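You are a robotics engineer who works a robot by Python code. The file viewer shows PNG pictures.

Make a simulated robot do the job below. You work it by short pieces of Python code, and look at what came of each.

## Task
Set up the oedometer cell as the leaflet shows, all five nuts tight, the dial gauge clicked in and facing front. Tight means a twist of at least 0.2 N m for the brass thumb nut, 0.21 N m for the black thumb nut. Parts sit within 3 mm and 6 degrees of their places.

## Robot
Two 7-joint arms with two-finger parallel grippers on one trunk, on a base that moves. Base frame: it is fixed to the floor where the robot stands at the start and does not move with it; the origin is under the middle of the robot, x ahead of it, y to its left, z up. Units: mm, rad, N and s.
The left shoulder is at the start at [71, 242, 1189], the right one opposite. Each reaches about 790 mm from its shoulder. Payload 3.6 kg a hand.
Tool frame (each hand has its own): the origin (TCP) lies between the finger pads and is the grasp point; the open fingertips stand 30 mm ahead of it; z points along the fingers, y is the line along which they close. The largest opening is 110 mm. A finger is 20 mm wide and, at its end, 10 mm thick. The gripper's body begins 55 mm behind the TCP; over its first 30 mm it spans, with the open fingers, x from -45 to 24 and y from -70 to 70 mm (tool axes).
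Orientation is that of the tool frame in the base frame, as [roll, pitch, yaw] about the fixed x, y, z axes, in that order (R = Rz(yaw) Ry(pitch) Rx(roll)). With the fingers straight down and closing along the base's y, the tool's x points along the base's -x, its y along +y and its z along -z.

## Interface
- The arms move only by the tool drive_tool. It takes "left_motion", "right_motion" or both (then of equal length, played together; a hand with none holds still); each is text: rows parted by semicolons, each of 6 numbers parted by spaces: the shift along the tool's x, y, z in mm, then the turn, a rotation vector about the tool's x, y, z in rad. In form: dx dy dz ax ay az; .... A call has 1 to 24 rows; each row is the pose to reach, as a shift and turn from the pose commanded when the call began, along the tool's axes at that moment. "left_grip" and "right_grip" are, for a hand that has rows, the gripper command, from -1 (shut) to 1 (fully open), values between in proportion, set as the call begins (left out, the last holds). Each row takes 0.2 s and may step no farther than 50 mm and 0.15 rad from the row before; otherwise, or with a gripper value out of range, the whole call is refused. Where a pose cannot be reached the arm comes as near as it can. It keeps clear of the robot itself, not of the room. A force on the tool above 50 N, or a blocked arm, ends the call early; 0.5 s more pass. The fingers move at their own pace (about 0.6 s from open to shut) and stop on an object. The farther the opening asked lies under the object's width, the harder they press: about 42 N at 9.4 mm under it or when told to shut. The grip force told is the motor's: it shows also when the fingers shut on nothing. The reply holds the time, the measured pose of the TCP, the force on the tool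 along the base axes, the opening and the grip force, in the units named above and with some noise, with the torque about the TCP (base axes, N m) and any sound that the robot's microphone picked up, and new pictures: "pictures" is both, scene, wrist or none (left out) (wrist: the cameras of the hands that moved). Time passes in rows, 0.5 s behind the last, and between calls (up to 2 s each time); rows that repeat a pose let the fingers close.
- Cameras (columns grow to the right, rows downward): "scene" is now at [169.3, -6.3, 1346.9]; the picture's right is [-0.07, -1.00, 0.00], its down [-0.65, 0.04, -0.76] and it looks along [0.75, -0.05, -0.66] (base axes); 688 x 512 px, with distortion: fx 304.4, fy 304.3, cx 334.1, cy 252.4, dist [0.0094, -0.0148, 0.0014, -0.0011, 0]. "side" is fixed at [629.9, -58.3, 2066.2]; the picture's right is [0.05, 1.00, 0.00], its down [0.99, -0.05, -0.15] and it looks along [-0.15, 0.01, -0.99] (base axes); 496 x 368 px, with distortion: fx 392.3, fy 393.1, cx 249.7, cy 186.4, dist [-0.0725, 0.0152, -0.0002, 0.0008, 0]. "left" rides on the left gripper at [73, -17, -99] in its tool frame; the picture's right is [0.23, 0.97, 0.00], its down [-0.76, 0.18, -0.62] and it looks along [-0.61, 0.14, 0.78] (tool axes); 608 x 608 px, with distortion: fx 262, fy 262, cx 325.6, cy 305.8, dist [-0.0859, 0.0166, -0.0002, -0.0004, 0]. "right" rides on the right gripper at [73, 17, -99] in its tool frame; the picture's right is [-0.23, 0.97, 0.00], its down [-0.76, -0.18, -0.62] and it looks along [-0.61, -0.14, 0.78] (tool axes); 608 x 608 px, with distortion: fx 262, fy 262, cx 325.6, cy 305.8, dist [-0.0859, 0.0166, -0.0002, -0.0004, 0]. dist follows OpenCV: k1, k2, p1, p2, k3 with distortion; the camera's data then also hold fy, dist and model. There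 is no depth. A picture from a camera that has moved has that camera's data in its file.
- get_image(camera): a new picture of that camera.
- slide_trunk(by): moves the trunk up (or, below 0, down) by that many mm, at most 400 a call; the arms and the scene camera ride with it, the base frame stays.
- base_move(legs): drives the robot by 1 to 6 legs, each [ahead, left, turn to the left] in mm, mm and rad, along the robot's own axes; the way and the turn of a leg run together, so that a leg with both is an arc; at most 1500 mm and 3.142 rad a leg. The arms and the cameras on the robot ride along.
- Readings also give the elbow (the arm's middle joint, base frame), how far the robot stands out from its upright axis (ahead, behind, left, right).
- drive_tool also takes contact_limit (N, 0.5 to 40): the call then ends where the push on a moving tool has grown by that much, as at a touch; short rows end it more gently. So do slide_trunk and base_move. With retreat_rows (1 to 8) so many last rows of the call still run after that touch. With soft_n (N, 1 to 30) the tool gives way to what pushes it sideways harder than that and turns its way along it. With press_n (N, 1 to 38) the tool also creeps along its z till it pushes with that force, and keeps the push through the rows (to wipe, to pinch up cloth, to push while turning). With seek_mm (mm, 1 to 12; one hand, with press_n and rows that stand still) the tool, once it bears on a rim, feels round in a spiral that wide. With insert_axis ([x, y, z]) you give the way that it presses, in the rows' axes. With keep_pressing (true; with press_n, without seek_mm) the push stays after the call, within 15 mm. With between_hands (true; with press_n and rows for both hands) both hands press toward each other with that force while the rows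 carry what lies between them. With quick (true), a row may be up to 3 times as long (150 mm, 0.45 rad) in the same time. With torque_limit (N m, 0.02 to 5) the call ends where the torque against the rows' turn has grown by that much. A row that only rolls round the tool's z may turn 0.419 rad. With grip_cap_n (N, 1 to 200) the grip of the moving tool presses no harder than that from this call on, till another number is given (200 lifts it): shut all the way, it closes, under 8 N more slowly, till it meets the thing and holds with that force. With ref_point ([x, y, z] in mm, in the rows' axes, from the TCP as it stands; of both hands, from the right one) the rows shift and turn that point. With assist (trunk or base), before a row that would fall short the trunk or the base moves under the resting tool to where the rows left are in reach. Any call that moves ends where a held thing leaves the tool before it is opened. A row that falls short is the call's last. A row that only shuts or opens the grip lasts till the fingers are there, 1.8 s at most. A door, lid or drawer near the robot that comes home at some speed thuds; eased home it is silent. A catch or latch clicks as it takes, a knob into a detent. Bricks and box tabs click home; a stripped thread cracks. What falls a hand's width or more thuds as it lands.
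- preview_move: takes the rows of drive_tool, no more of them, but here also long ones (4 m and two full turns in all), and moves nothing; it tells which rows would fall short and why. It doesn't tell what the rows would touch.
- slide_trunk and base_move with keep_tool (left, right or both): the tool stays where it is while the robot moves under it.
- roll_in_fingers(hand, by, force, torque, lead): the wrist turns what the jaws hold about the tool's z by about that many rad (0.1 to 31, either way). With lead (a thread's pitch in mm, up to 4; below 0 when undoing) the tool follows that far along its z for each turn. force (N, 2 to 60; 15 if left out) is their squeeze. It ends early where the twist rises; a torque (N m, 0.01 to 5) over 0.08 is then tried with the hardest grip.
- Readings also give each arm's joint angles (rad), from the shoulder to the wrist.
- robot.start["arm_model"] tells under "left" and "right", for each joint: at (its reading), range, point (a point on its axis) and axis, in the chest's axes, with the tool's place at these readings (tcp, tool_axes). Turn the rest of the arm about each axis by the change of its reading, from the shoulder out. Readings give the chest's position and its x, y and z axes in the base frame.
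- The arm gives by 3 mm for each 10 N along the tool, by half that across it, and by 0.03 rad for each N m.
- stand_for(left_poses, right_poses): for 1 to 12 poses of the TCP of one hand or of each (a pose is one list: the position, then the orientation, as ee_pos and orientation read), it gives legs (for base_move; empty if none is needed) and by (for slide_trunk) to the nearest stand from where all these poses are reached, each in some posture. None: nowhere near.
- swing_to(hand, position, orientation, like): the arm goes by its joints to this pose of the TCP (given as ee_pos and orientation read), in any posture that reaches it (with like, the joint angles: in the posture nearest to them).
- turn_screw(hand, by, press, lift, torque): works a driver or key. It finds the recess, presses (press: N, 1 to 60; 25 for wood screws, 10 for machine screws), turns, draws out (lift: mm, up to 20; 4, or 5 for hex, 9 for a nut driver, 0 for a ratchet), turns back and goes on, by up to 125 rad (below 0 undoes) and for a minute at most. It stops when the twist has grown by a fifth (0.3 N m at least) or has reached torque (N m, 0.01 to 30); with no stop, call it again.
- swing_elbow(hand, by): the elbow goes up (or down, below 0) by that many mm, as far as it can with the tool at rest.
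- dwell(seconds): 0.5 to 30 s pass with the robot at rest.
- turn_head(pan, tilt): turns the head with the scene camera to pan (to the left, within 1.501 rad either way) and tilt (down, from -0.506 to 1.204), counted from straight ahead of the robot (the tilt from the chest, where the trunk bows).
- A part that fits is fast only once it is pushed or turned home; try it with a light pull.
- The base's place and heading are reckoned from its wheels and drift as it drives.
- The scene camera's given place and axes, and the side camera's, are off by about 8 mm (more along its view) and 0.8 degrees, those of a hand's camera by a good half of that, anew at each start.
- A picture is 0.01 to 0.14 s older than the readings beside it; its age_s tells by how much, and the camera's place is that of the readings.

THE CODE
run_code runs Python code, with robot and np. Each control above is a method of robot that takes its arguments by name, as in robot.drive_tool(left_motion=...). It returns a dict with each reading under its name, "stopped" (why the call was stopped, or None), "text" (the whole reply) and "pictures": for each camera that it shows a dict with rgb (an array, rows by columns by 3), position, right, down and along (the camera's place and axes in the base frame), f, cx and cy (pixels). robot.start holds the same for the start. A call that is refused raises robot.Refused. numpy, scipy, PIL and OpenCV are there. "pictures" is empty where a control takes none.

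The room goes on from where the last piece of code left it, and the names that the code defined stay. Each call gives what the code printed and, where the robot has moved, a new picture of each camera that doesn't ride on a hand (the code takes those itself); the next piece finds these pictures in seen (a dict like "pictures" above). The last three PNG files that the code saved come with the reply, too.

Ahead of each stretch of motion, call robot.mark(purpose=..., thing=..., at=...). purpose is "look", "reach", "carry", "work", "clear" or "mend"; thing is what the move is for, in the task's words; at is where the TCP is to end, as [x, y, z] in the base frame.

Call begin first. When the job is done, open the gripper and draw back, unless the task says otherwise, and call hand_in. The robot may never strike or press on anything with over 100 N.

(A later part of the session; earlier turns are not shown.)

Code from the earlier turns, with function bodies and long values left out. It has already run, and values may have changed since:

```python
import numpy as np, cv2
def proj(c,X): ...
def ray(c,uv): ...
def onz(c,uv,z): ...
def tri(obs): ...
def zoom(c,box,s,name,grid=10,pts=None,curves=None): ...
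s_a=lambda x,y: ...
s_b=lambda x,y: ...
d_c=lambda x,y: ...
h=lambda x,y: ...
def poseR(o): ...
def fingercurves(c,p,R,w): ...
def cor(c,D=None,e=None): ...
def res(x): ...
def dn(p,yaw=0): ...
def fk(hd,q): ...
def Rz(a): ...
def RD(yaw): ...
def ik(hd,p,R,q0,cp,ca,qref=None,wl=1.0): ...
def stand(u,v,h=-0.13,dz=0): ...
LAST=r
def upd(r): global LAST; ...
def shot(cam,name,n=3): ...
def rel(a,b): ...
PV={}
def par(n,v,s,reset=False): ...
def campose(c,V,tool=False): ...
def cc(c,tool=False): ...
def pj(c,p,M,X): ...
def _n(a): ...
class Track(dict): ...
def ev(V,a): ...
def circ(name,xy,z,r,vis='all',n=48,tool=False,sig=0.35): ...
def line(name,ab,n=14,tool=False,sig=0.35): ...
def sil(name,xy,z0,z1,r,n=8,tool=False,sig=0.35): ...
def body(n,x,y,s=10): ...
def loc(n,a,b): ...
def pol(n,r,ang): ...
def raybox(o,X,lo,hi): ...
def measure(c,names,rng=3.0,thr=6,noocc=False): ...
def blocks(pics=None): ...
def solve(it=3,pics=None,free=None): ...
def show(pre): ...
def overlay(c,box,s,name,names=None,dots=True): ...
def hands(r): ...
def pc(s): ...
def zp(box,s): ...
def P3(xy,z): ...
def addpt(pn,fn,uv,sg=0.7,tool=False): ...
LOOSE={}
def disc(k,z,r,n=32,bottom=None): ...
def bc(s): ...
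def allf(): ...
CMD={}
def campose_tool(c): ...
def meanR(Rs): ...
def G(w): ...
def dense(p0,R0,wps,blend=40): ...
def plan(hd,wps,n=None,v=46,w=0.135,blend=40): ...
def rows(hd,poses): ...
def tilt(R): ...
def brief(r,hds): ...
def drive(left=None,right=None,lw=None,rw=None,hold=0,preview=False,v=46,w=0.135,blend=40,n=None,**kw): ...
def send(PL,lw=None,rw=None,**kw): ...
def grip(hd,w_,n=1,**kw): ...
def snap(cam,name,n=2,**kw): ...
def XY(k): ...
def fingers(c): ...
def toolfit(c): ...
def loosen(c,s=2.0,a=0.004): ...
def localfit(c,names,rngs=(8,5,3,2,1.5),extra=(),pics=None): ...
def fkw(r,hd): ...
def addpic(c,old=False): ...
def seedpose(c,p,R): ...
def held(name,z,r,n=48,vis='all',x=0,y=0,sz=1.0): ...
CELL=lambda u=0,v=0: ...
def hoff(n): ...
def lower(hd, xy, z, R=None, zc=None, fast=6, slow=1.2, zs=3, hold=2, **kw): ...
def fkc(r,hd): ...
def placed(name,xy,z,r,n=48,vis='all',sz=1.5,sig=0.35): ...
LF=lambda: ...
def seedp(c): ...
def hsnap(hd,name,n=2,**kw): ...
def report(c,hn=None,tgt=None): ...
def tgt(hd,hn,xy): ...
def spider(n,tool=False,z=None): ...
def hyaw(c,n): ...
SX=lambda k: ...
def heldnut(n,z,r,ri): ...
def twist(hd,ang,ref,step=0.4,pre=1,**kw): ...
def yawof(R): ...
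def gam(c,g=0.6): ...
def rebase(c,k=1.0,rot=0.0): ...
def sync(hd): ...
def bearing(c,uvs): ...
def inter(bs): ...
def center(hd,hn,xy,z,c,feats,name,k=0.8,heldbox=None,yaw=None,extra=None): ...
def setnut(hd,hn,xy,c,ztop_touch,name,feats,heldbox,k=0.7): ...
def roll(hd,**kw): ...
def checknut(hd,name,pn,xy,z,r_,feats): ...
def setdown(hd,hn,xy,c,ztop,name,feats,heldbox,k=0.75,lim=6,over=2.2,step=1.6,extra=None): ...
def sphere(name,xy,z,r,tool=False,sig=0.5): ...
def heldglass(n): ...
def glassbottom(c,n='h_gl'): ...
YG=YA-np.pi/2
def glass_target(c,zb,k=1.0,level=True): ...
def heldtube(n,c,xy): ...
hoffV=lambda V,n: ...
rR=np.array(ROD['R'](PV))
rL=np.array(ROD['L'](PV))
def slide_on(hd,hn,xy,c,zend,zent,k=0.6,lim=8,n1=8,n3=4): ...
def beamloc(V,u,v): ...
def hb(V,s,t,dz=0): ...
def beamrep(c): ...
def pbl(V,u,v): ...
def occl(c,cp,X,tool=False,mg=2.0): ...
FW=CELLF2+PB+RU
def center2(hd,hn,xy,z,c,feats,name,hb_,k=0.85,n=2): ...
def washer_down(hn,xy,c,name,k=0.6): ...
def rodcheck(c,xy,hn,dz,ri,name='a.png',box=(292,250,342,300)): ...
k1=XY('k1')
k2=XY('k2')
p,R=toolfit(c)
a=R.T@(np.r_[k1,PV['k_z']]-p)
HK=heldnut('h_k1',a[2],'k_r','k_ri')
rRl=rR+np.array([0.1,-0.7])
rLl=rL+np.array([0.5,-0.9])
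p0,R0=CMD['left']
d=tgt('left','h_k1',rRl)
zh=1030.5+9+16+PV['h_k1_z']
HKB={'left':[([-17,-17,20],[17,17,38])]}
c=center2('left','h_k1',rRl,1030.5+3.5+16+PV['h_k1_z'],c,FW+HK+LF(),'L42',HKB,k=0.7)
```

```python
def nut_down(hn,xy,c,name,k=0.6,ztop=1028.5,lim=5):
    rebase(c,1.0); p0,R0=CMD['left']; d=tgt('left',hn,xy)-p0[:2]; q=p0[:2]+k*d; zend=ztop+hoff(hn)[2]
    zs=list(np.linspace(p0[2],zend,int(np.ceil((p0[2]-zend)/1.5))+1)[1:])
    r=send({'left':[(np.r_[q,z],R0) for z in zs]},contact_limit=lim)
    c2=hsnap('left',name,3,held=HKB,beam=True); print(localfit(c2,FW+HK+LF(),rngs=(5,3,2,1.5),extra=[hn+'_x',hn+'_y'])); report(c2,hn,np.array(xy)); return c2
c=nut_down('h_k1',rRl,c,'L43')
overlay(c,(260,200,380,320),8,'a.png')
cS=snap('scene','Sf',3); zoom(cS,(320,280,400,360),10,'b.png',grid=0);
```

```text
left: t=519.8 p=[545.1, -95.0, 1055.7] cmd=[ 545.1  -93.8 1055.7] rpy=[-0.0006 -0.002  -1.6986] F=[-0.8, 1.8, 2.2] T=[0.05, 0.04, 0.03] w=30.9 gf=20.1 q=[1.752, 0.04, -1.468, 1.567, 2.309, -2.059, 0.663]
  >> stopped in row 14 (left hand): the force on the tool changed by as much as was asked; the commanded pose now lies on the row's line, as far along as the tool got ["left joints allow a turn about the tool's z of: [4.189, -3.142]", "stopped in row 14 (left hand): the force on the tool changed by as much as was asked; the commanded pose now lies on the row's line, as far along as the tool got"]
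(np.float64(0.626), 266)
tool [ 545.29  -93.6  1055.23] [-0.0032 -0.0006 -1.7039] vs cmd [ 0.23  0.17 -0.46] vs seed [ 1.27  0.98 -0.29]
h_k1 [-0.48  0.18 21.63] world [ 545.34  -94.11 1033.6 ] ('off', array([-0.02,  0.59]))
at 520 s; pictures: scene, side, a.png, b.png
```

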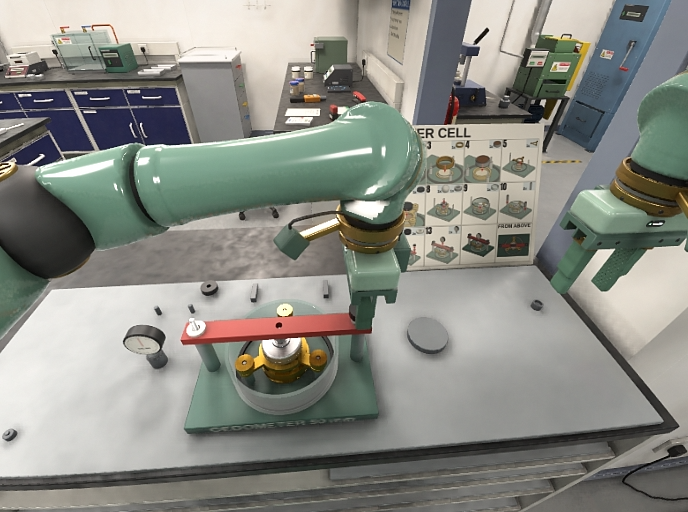

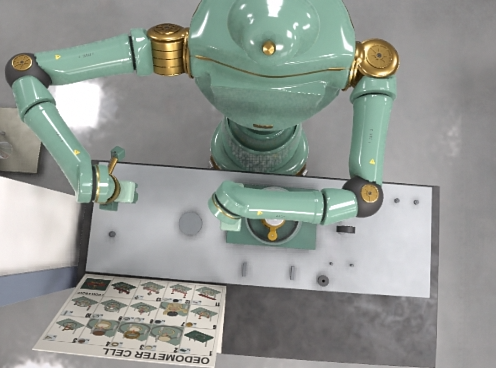

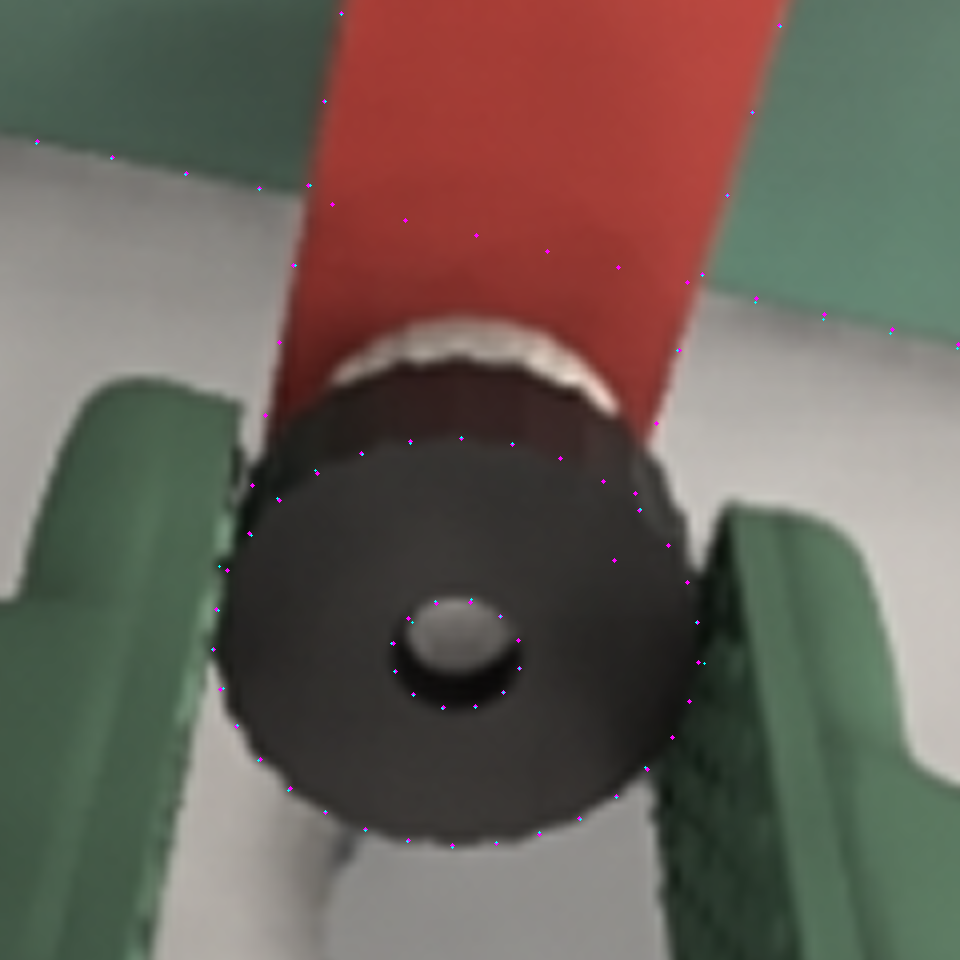

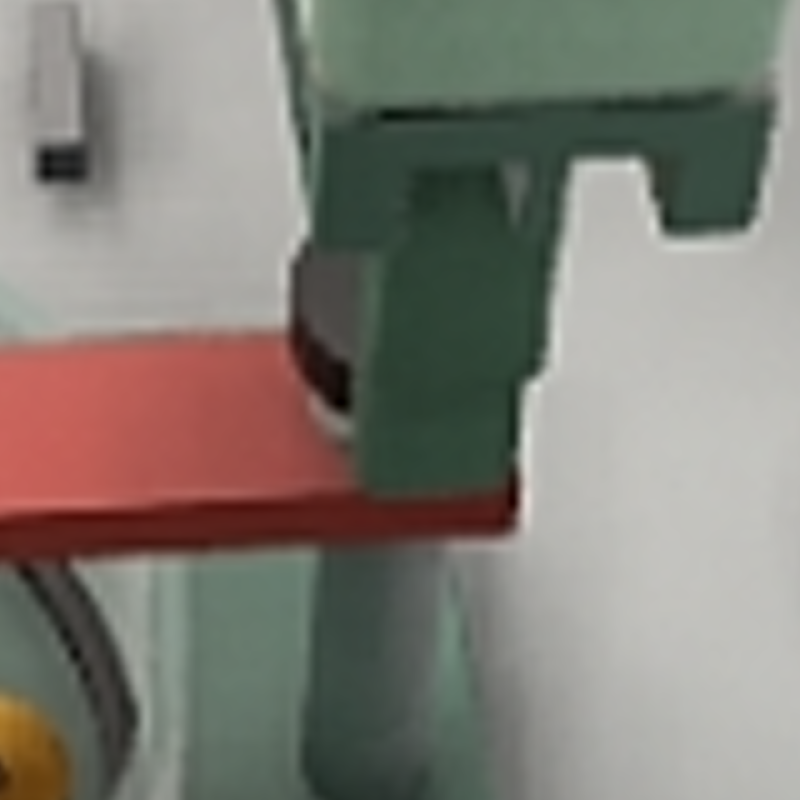

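```python
robot.mark(purpose='work',thing='black thumb nut',at=[float(rR[0]),float(rR[1]),1049.5])
r=twist('left',3.8,[PV['h_k1_x'],0.0,0],pre=1,press_n=4)
c=hsnap('left','L44',3,held=HKB,beam=True); print(localfit(c,FW+HK+LF(),rngs=(8,5,3,2,1.5),extra=['h_k1_x','h_k1_y'])); report(c,'h_k1',rR)
overlay(c,(130,0,500,380),3.0,'a.png');
```

```text
left: t=522.5 p=[545.5, -93.7, 1053.3] cmd=[ 544.5  -94.1 1053.9] rpy=[-0.0006 -0.004   0.7836] F=[-0.1, 7.1, 4.5] T=[0.08, -0.06, 0.05] w=30.9 gf=20.5 q=[1.401, -0.072, -1.073, 1.564, 2.529, -2.878, -2.583]
  >> None ["left joints allow a turn about the tool's z of: [0.349, -6.283]"]
(np.float64(0.548), 189)
tool [ 545.06  -94.17 1054.44] [ 0.0006 -0.001   0.7829] vs cmd [ 0.58 -0.1   0.5 ] vs seed [ 0.81 -0.61  0.45]
h_k1 [-0.67  0.17 21.63] world [ 545.42  -93.55 1032.8 ] ('off', array([0.16, 0.44]))
at 522 s; pictures: scene, side, a.png
```

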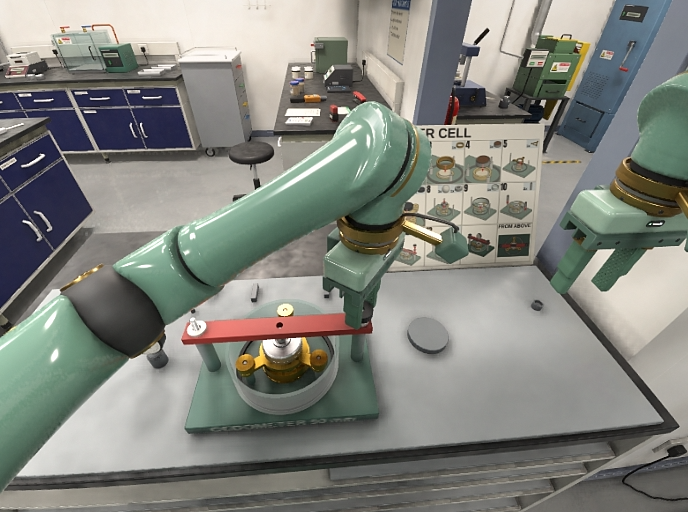

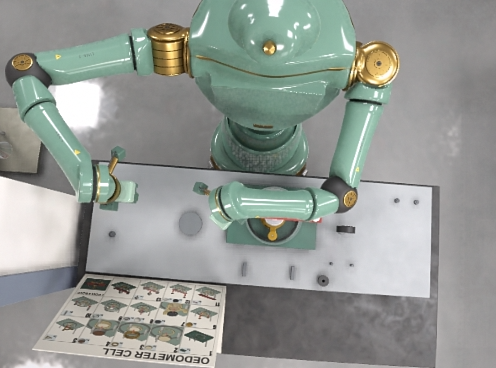

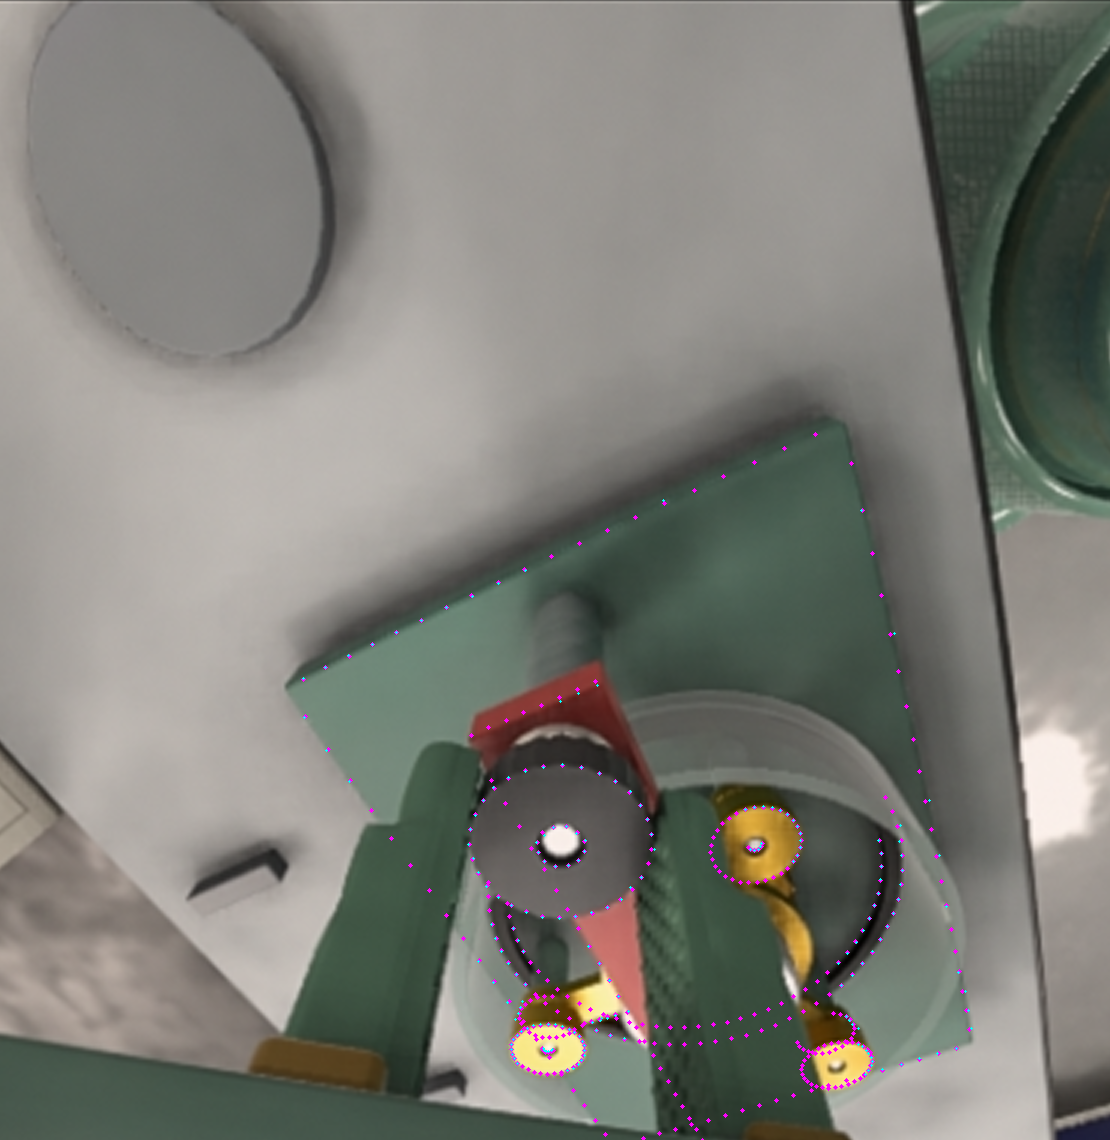

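```python
print(LAST['left_elbow'], LAST['right_elbow']); print(LAST['text'])
```

```text
[525.6, 164.9, 1118.0] [247.7, -520.5, 1276.2]
t: 522.5
left_ee_pos: [545.5, -93.7, 1053.3]
left_orientation: [-3.141, 0.004, -2.358]
left_force: [-0.1, 7.1, 4.5]
left_wrist_torque: [0.08, -0.06, 0.05]
left_grip_width: 30.9
left_finger_force: 20.5
left_joint angles: [1.401, -0.072, -1.073, 1.564, 2.529, -2.878, -2.583]
left_elbow: [525.6, 164.9, 1118.0]
right_ee_pos: [497.7, -369.9, 1097.8]
right_orientation: [-3.137, 0.012, 3.01]
right_force: [-0.2, 0.3, -0.2]
right_wrist_torque: [-0.01, 0.0, 0.02]
right_grip_width: 47.6
right_finger_force: 0.1
right_joint angles: [2.407, 1.185, -2.096, 2.025, -1.922, 1.922, -2.997]
right_elbow: [247.7, -520.5, 1276.2]
left joints allow a turn about the tool's z of: [0.349, -6.283]
trunk travel left (down, up): [-313.0, 450.0]
robot x, y, heading: [136.9, 27.0, -0.14]
stands out: [481.0, 304.0, 302.0, 594.0]
chest position: [182.9, 16.4, 1199.6]
chest axes: [[0.9814, -0.1357, -0.136], [0.1369, 0.9906, -0.0007], [0.1348, -0.0179, 0.9907]]
head pan, tilt: [-0.068, 0.714]
at 522 s; pictures: none, as the robot has not moved
```

```python
r=roll('left',by=31,force=15,lead=1.25,torque=0.3)
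c=hsnap('left','L45',3,beam=True); print(localfit(c,FW+LF(),rngs=(8,5,3,2,1.5))); report(c)
def nutz(c,pn,xy,z):
    placed(pn,xy,z,'k_r',n=32,sz=4); par(pn+'_x',xy[0],0.2,True); par(pn+'_y',xy[1],0.2,True)
    for rng in (6,4,3,2,1.5):
        measure(c,[pn],rng); solve(2,pics=[c['name']],free=lambda k:k.startswith(pn+'_'))
    show(pn+'_')
nutz(c,'p_k1',rR,1029)
overlay(c,(230,180,410,340),6,'a.png');
```

```text
left: t=590.7 p=[545.7, -93.3, 1051.6] cmd=[ 544.7  -93.8 1051.4] rpy=[-0.0026 -0.006   0.7566] F=[0.8, 0.2, 0.8] T=[0.0, 0.0, 0.0] w=48.3 gf=0.1 q=[1.536, -0.002, -1.239, 1.576, 2.33, -2.447, -2.929]
  >> None ['left_mean force: [0.0, -0.04, -0.13]', 'right_mean force: [0.0, 0.06, 0.03]', 'fingers rolled: 18.85', 'strokes: 7']
[538.4, 181.5, 1152.7]
(np.float64(0.601), 155)
tool [ 545.16  -93.69 1050.6 ] [ 0.0007 -0.007   0.754 ] vs cmd [ 0.47  0.11 -0.77] vs seed [ 0.25 -0.23 -0.89]
p_k1_x=545.2057(0.098)  p_k1_y=-94.0409(0.13)  p_k1_z=1029.16(0.23)
at 591 s; pictures: scene, side, a.png
```

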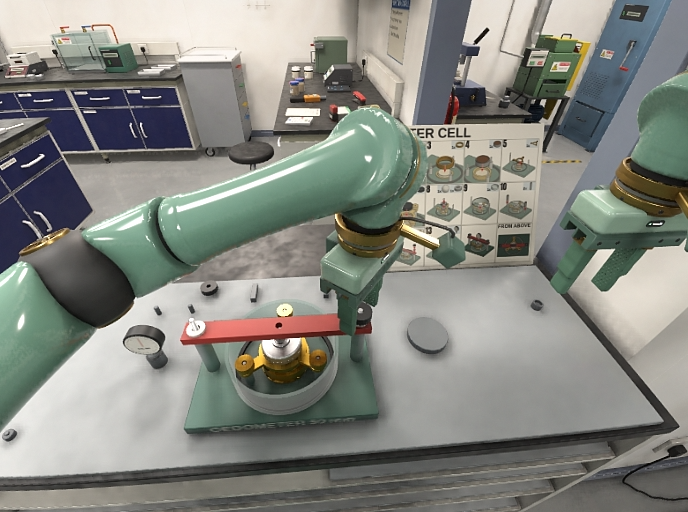

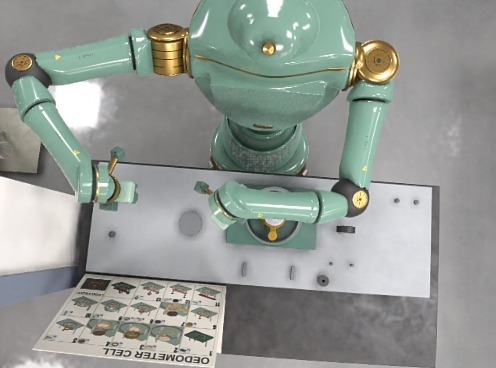

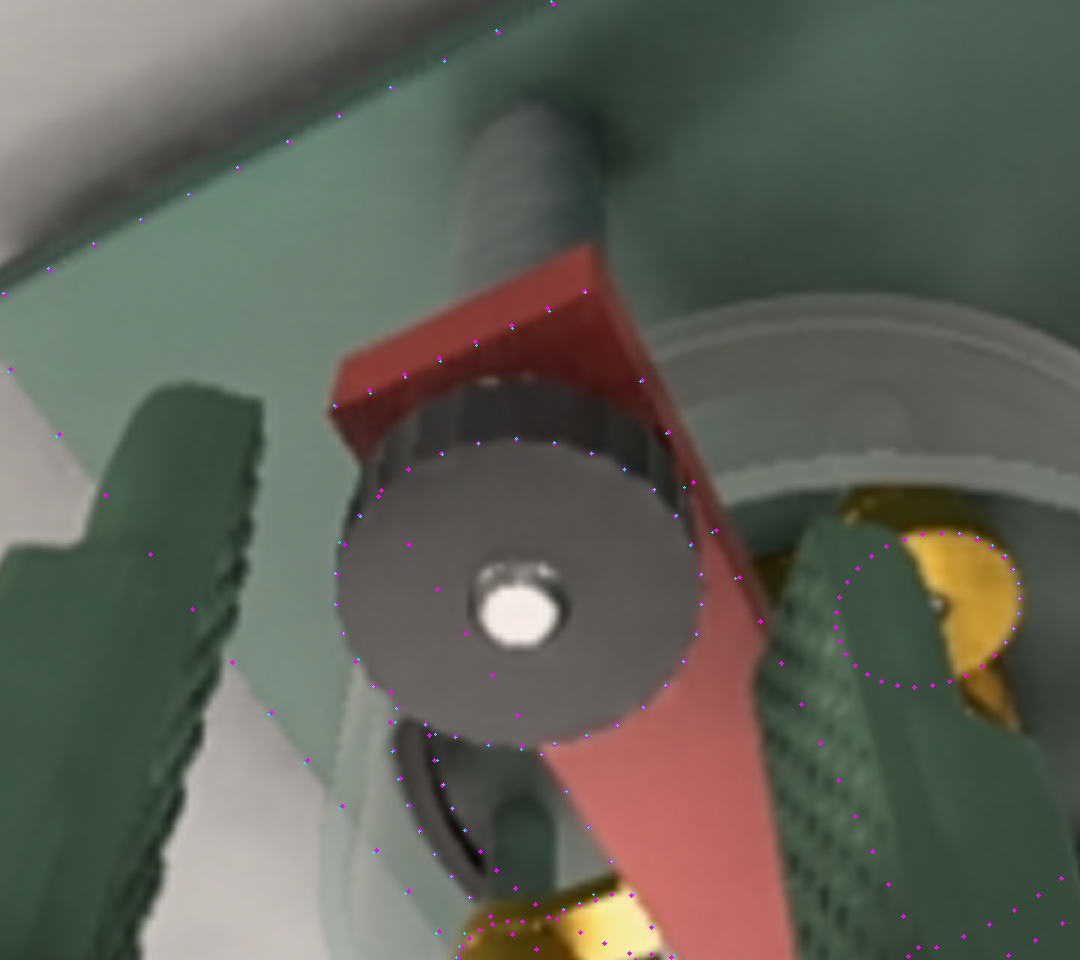

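```python
r=roll('left',by=20,force=15,lead=1.25,torque=0.3); print(r['text'][-500:])
c=hsnap('left','L46',3,beam=True); print(localfit(c,FW+LF(),rngs=(8,5,3,2,1.5))); report(c)
nutz(c,'p_k1',rR,1028)
overlay(c,(230,180,410,340),6,'a.png');
```

```text
left: t=615.6 p=[544.9, -94.7, 1051.1] cmd=[ 544.   -95.3 1050.7] rpy=[-0.0076 -0.008   1.7076] F=[-0.6, -0.4, -0.2] T=[-0.02, -0.01, -0.01] w=48.7 gf=0.1 q=[1.703, 0.03, -1.429, 1.567, 2.299, -2.135, -2.166]
  >> the twist at the wrist rose to the torque asked for ['left_mean force: [-0.11, 0.13, 0.26]', 'right_mean force: [0.04, 0.04, 0.0]', 'fingers rolled: 2.566', 'strokes: 3', 'stopped: the twist at the wrist rose to the torque asked for']
[545.4, 192.4, 1199.2]
 0.0
right_joint angles: [2.407, 1.185, -2.096, 2.025, -1.922, 1.922, -2.998]
right_elbow: [247.8, -517.5, 1277.3]
trunk travel left (down, up): [-313.0, 450.0]
robot x, y, heading: [136.9, 27.0, -0.14]
stands out: [482.0, 304.0, 299.0, 595.0]
chest position: [183.2, 14.3, 1199.5]
chest axes: [[0.9813, -0.1357, -0.1365], [0.137, 0.9906, 0.0002], [0.1352, -0.0189, 0.9906]]
head pan, tilt: [-0.068, 0.714]
fingers rolled: 2.566
strokes: 3
stopped: the twist at the wrist rose to the torque asked for
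(np.float64(0.693), 139)
tool [ 545.36  -95.51 1050.16] [-0.0056 -0.0096  1.708 ] vs cmd [ 1.32 -0.23 -0.59] vs seed [ 1.13 -0.69 -0.38]
p_k1_x=545.1419(0.075)  p_k1_y=-94.0766(0.16)  p_k1_z=1028.44(0.23)
at 616 s; pictures: scene, side, a.png
```

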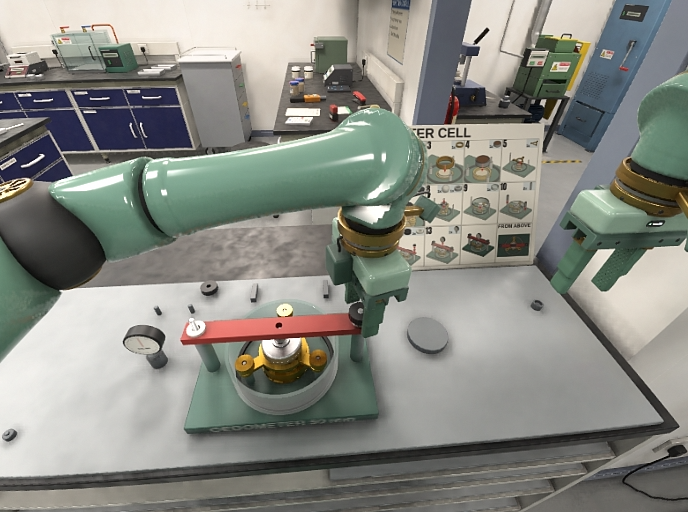

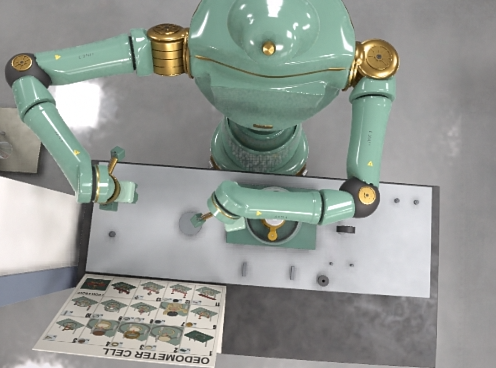

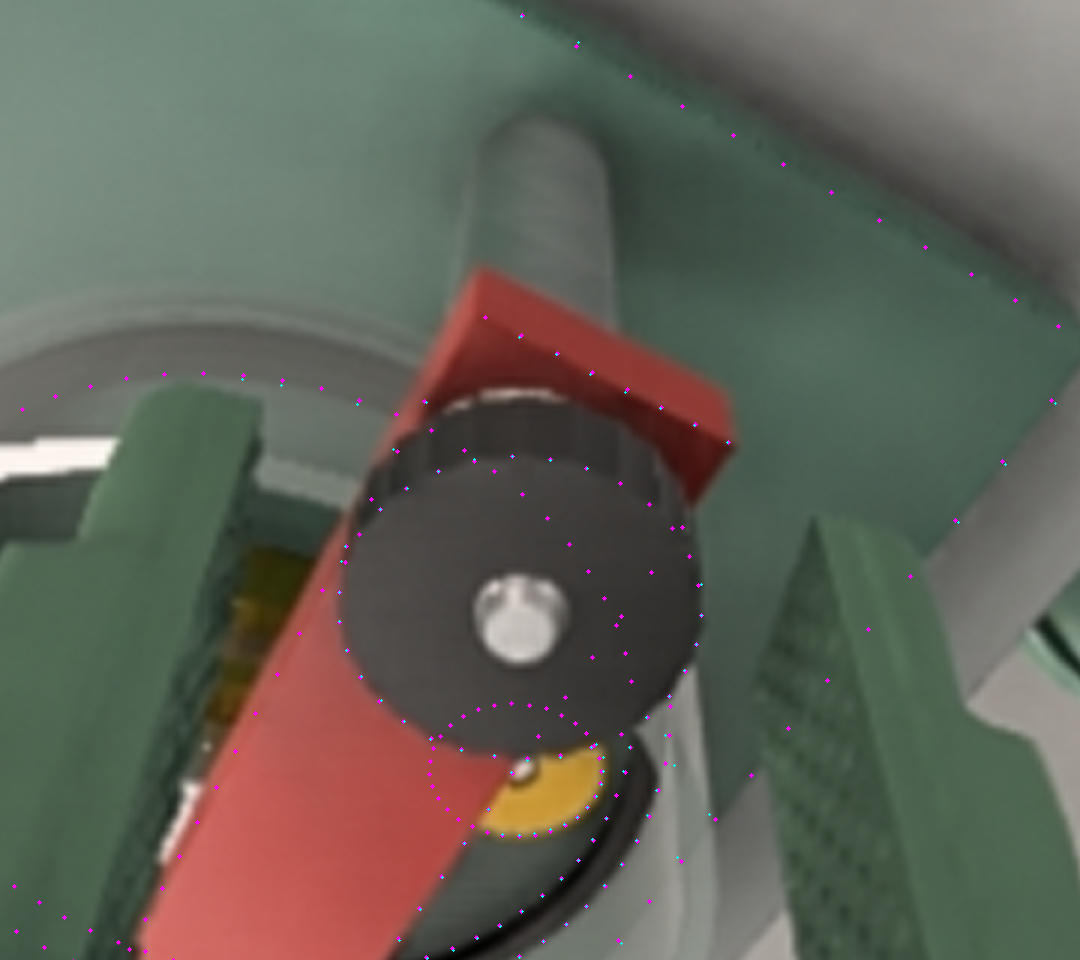

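```python
rebase(c,1.0,rot=1); p0,R0=CMD['left']; y0=tilt(R0)[2]; print(y0)
robot.mark(purpose='reach',thing='second black thumb nut',at=[float(k2[0]),float(k2[1]),934.])
wl=[([*p0[:2],1094],y0+0.45),([*k2,1065],YG-0.5),([*k2,962],YG)]
drive(left=wl,blend=22,v=42,preview=True)
r=drive(left=wl,blend=22,v=42); print(r['left_elbow'])
c=hsnap('left','L47',3,beam=True)
print(localfit(c,FW+LF())); report(c); p,R=toolfit(c); print(R.T@(np.r_[k2,PV['k_z']]-p))
overlay(c,(60,80,500,400),2.6,'a.png');
```

```text
1.7081
23 every row is in reach
left: t=620.6 p=[756.0, 152.5, 963.5] cmd=[753.7 150.5 962. ] rpy=[ 0.0026 -0.002  -1.6976] F=[-0.1, -0.2, -0.5] T=[0.0, 0.0, -0.03] w=48.7 gf=0.1 q=[1.82, 0.49, -1.93, 1.196, 2.244, -1.574, -0.431]
  >> None ["left joints allow a turn about the tool's z of: [2.793, -3.665]"]
[538.0, 335.0, 1219.0]
(np.float64(0.436), 47)
tool [756.3  154.91 964.55] [ 0.0027 -0.0022 -1.6952] vs cmd [2.63 4.43 2.55] vs seed [0.63 1.7  0.98]
[-4.61024207 -2.19526811 52.11065109]
at 621 s; pictures: scene, side, a.png
```

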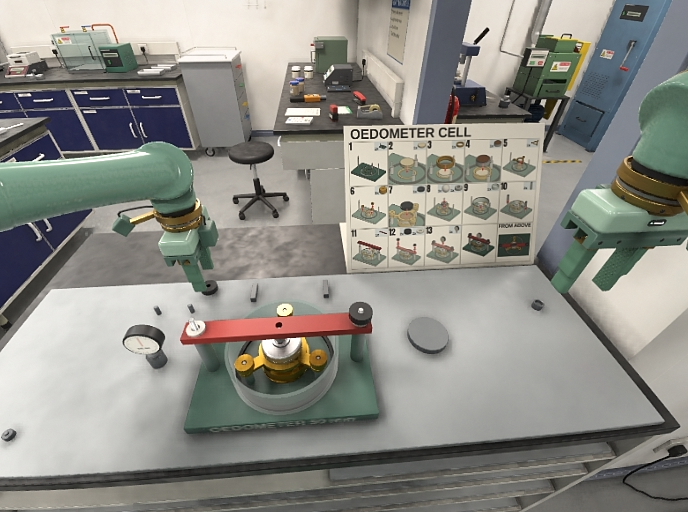

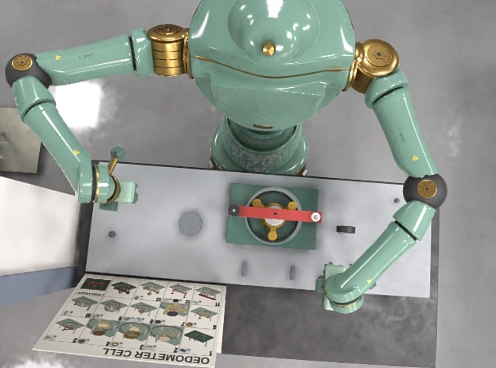

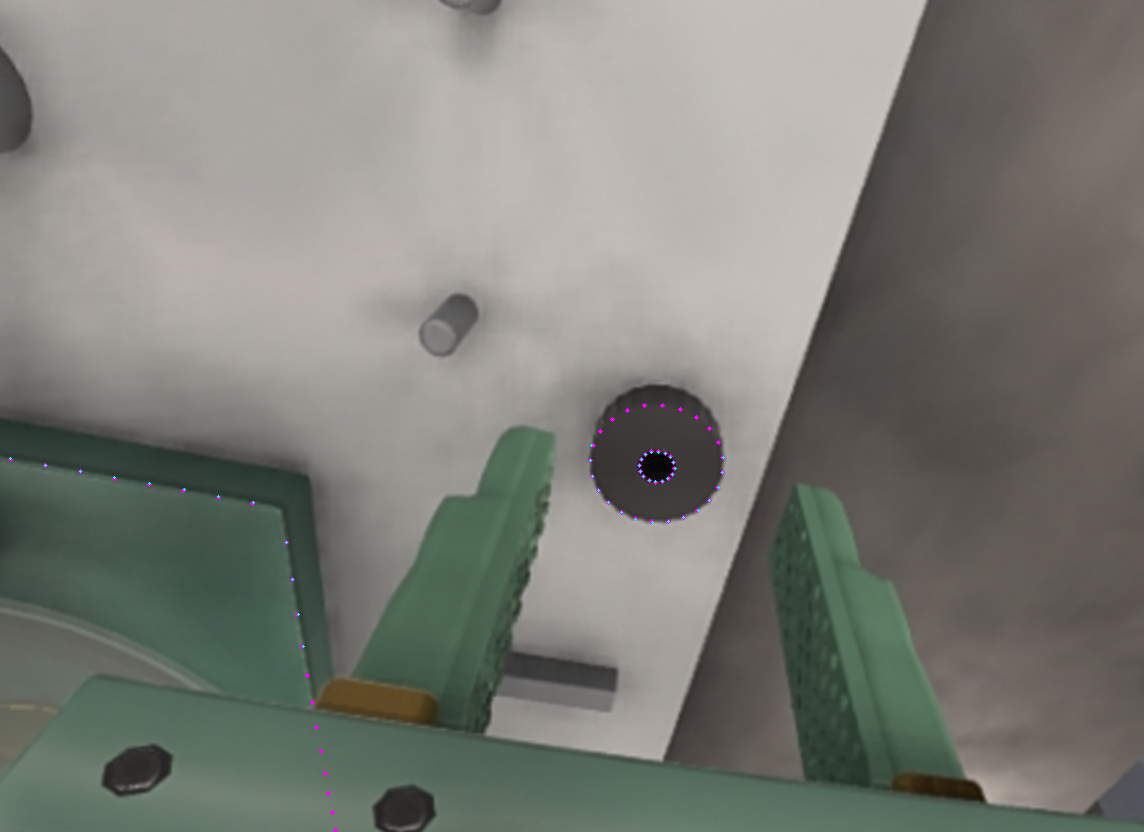

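```python
rebase(c,1.0); p0,R0=CMD['left']
q=p0[:2]+0.9*(k2-p0[:2])
r=drive(left=[([*q,951],YG),([*q,934.0],YG)],blend=3,v=11)
c=hsnap('left','L48',3,beam=True)
print(localfit(c,FW+LF(),rngs=(8,4,2,1.5))); report(c); p,R=toolfit(c); a=R.T@(np.r_[k2,PV['k_z']]-p); print(a)
if abs(a[1])<2.5 and abs(a[0])<2.0 and 18.5<a[2]<23.8:
    rebase(c,1.0); r=grip('left',26,n=2)
    c=hsnap('left','L49',3,beam=True)
    HK=heldnut('h_k2',a[2],'k_r','k_ri'); par('h_k2_z',a[2],0.3,True); LOOSE.pop('k2')
    print(localfit(c,FW+LF()+HK,rngs=(4,2,1.5),extra=['h_k2'])); report(c,'h_k2',k2)
overlay(c,(260,200,380,320),8,'a.png');
```

```text
left: t=621.9 p=[751.3, 147.9, 932.0] cmd=[753.9 150.9 934. ] rpy=[ 0.0026 -0.004  -1.6986] F=[0.1, -0.4, 0.5] T=[-0.02, -0.03, 0.01] w=48.7 gf=0.0 q=[1.763, 0.471, -1.951, 1.185, 2.19, -1.494, -0.452]
  >> None ["left joints allow a turn about the tool's z of: [2.618, -3.665]"]
(np.float64(0.509), 43)
tool [752.3  148.87 931.34] [ 0.0021 -0.0029 -1.6965] vs cmd [-1.63 -2.05 -2.66] vs seed [ 1.12  1.01 -0.8 ]
[ 1.81601107  1.11651955 18.89326568]
left: t=622.7 p=[751.3, 147.8, 931.9] cmd=[752.3 148.9 931.3] rpy=[ 0.0026 -0.004  -1.6986] F=[1.3, -1.1, 0.2] T=[-0.01, -0.02, -0.02] w=29.2 gf=15.8 q=[1.763, 0.471, -1.95, 1.185, 2.19, -1.494, -0.45]
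  >> None ['left_mean force: [0.0, -0.09, 0.07]', 'right_mean force: [-0.03, -0.17, -0.18]', "left joints allow a turn about the tool's z of: [2.618, -3.665]"]
(np.float64(0.41), 39)
tool [750.26 148.25 931.54] [ 0.0043 -0.0025 -1.7   ] vs cmd [-2.05 -0.63  0.2 ] vs seed [-0.94  0.54 -0.61]
h_k2 [ 1.24  0.18 18.96] world [750.67 149.4  912.57] ('off', array([-3.  , -1.08]))
at 623 s; pictures: scene, side, a.png
```

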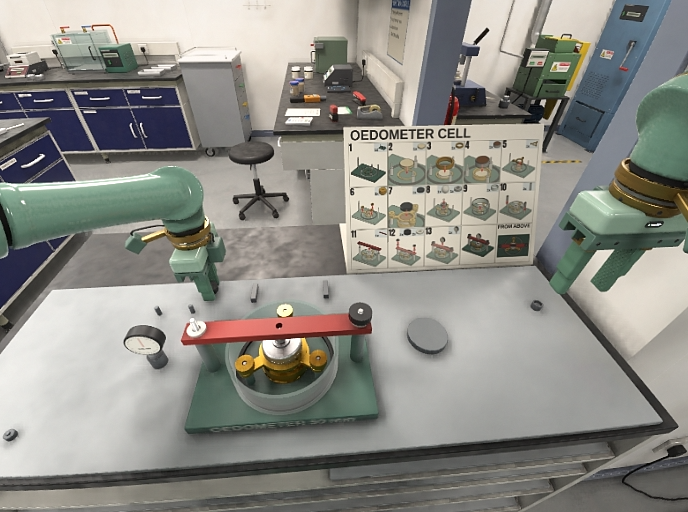

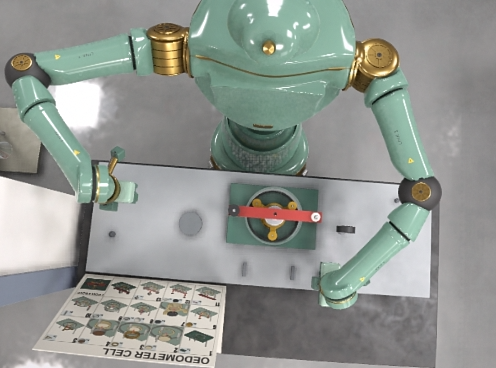

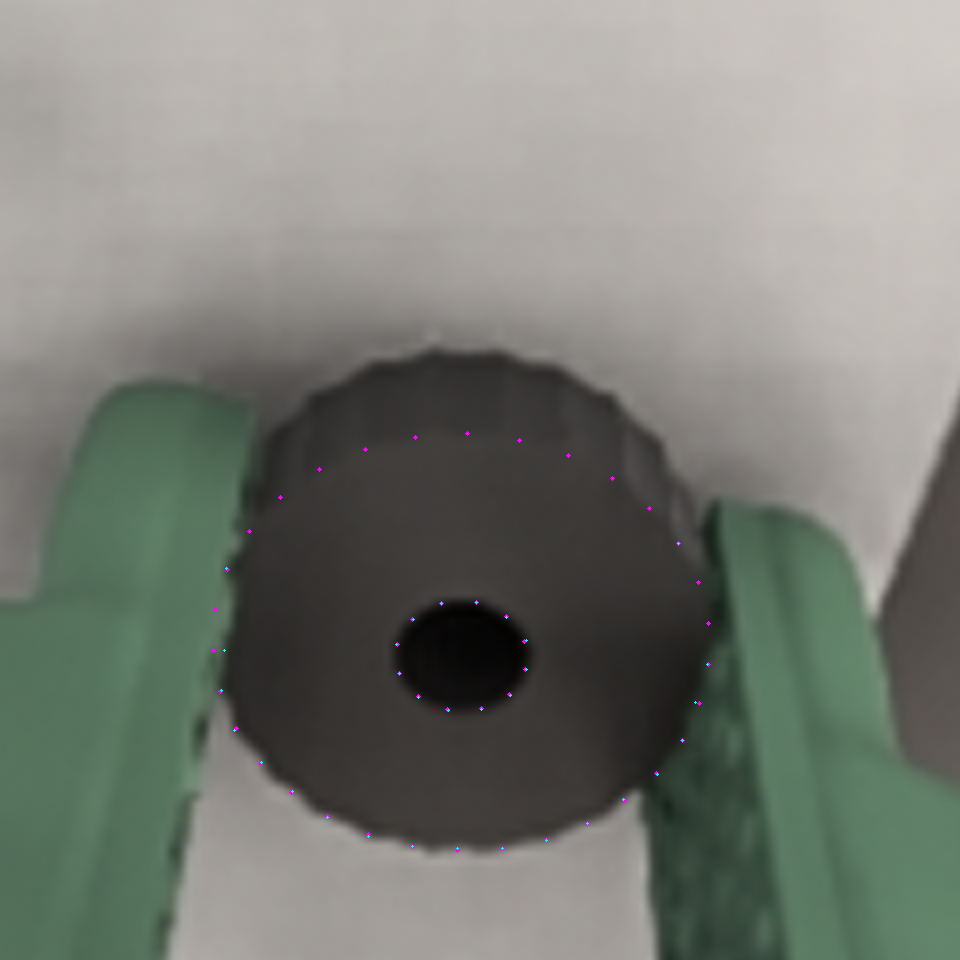

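```python
p0,R0=CMD['left']; d=tgt('left','h_k2',rLl); zh=1030.5+10+16+PV['h_k2_z']
robot.mark(purpose='carry',thing='second black thumb nut',at=[float(d[0]),float(d[1]),1052.])
r=drive(left=[([*p0[:2],1092],YG),([*d,1094],YG),([*d,zh],YG)],blend=55,v=42)
HKB={'left':[([-17,-17,17],[18,17,36])]}
c=hsnap('left','L50',3,held=HKB,beam=True)
print(localfit(c,FW+HK,extra=['h_k2_x','h_k2_y'])); report(c,'h_k2',rLl)
overlay(c,(130,0,500,380),3.0,'a.png');
```

```text
left: t=625.1 p=[574.3, 121.0, 1074.9] cmd=[ 573.8  122.6 1075.5] rpy=[ 0.0046 -0.002  -1.6986] F=[0.0, -0.1, -0.3] T=[0.05, 0.01, 0.01] w=29.2 gf=15.2 q=[2.232, 0.674, -1.976, 2.028, 2.389, -1.606, 0.15]
  >> None ["left joints allow a turn about the tool's z of: [4.014, -3.316]"]
(np.float64(0.614), 133)
tool [ 575.2   121.77 1074.16] [ 0.0016 -0.003  -1.7014] vs cmd [ 1.37 -0.82 -1.3 ] vs seed [ 1.72  0.49 -0.86]
h_k2 [ 1.22  0.18 18.96] world [ 575.56  122.9  1055.2 ] ('off', array([ 1.39, -0.9 ]))
at 625 s; pictures: scene, side, a.png
```

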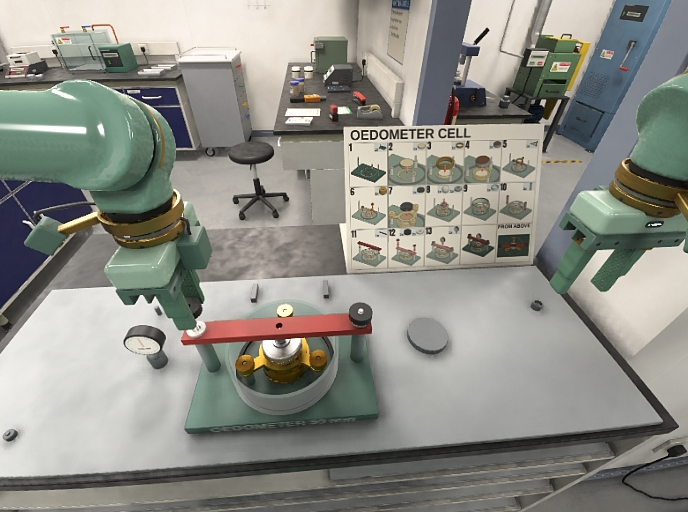

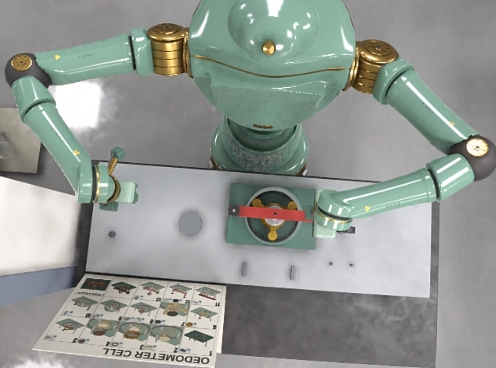

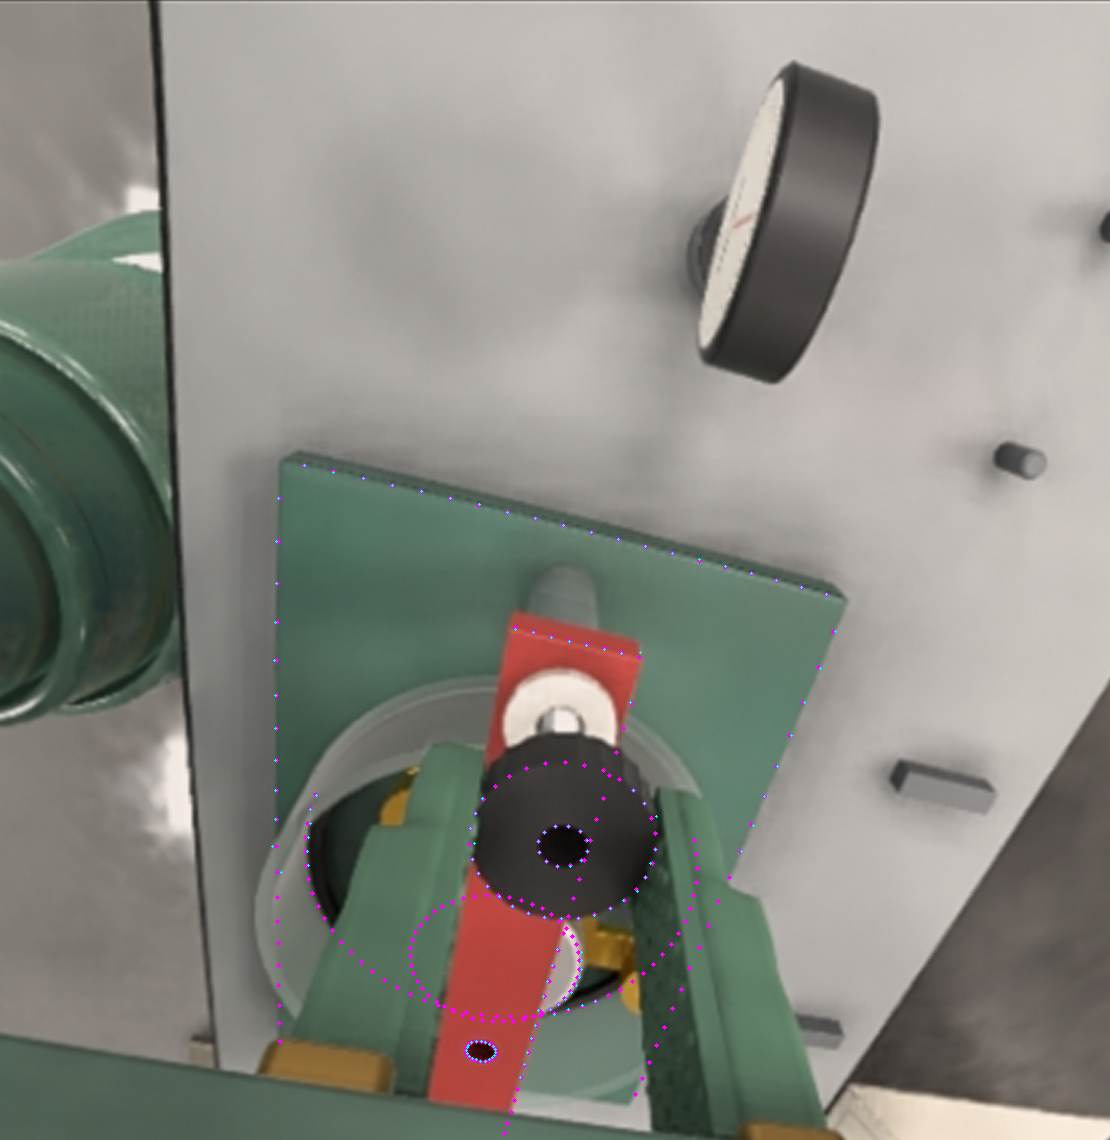

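```python
rLl=rL+np.array([0.4,-0.5])
c=center2('left','h_k2',rLl,1030.5+3.5+16+PV['h_k2_z'],c,FW+HK,'L51',HKB,k=0.75)
p,R=toolfit(c); e=(p+R@hoff('h_k2'))[:2]-rLl
if np.linalg.norm(e)<1.3:
    c=nut_down('h_k2',rLl,c,'L52')
overlay(c,(260,200,380,320),8,'a.png');
```

```text
left: t=625.9 p=[572.4, 121.3, 1068.9] cmd=[ 574.1  122.7 1069. ] rpy=[ 0.0026 -0.004  -1.6986] F=[0.7, 0.5, -0.2] T=[0.01, 0.01, -0.04] w=29.2 gf=15.4 q=[2.222, 0.681, -1.979, 2.039, 2.372, -1.597, 0.152]
  >> None ["left joints allow a turn about the tool's z of: [4.014, -3.316]"]
(np.float64(0.592), 130)
tool [ 573.76  123.04 1069.11] [ 0.0021 -0.004  -1.6999] vs cmd [-0.33  0.34  0.14] vs seed [ 1.72  0.53 -0.41]
h_k2 [ 1.21  0.18 18.96] world [ 574.12  124.14 1050.14] ('off', array([ 0.06, -0.06]))
left: t=627.9 p=[571.7, 123.1, 1063.0] cmd=[ 573.7  123.  1063. ] rpy=[ 0.0046 -0.004  -1.6986] F=[0.5, 0.3, 1.2] T=[0.0, 0.0, -0.01] w=29.1 gf=14.5 q=[2.21, 0.682, -1.981, 2.046, 2.349, -1.587, 0.157]
  >> stopped in row 8 (left hand): the force on the tool changed by as much as was asked; the commanded pose now lies on the row's line, as far along as the tool got ["left joints allow a turn about the tool's z of: [4.014, -3.316]", "stopped in row 8 (left hand): the force on the tool changed by as much as was asked; the commanded pose now lies on the row's line, as far along as the tool got"]
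(np.float64(0.656), 116)
tool [ 572.89  122.95 1062.7 ] [ 0.0046 -0.0028 -1.6999] vs cmd [-0.86 -0.09 -0.33] vs seed [ 1.43  0.06 -1.1 ]
h_k2 [ 1.2   0.22 18.96] world [ 573.33  124.04 1043.73] ('off', array([-0.73, -0.16]))
at 628 s; pictures: scene, side, a.png
```

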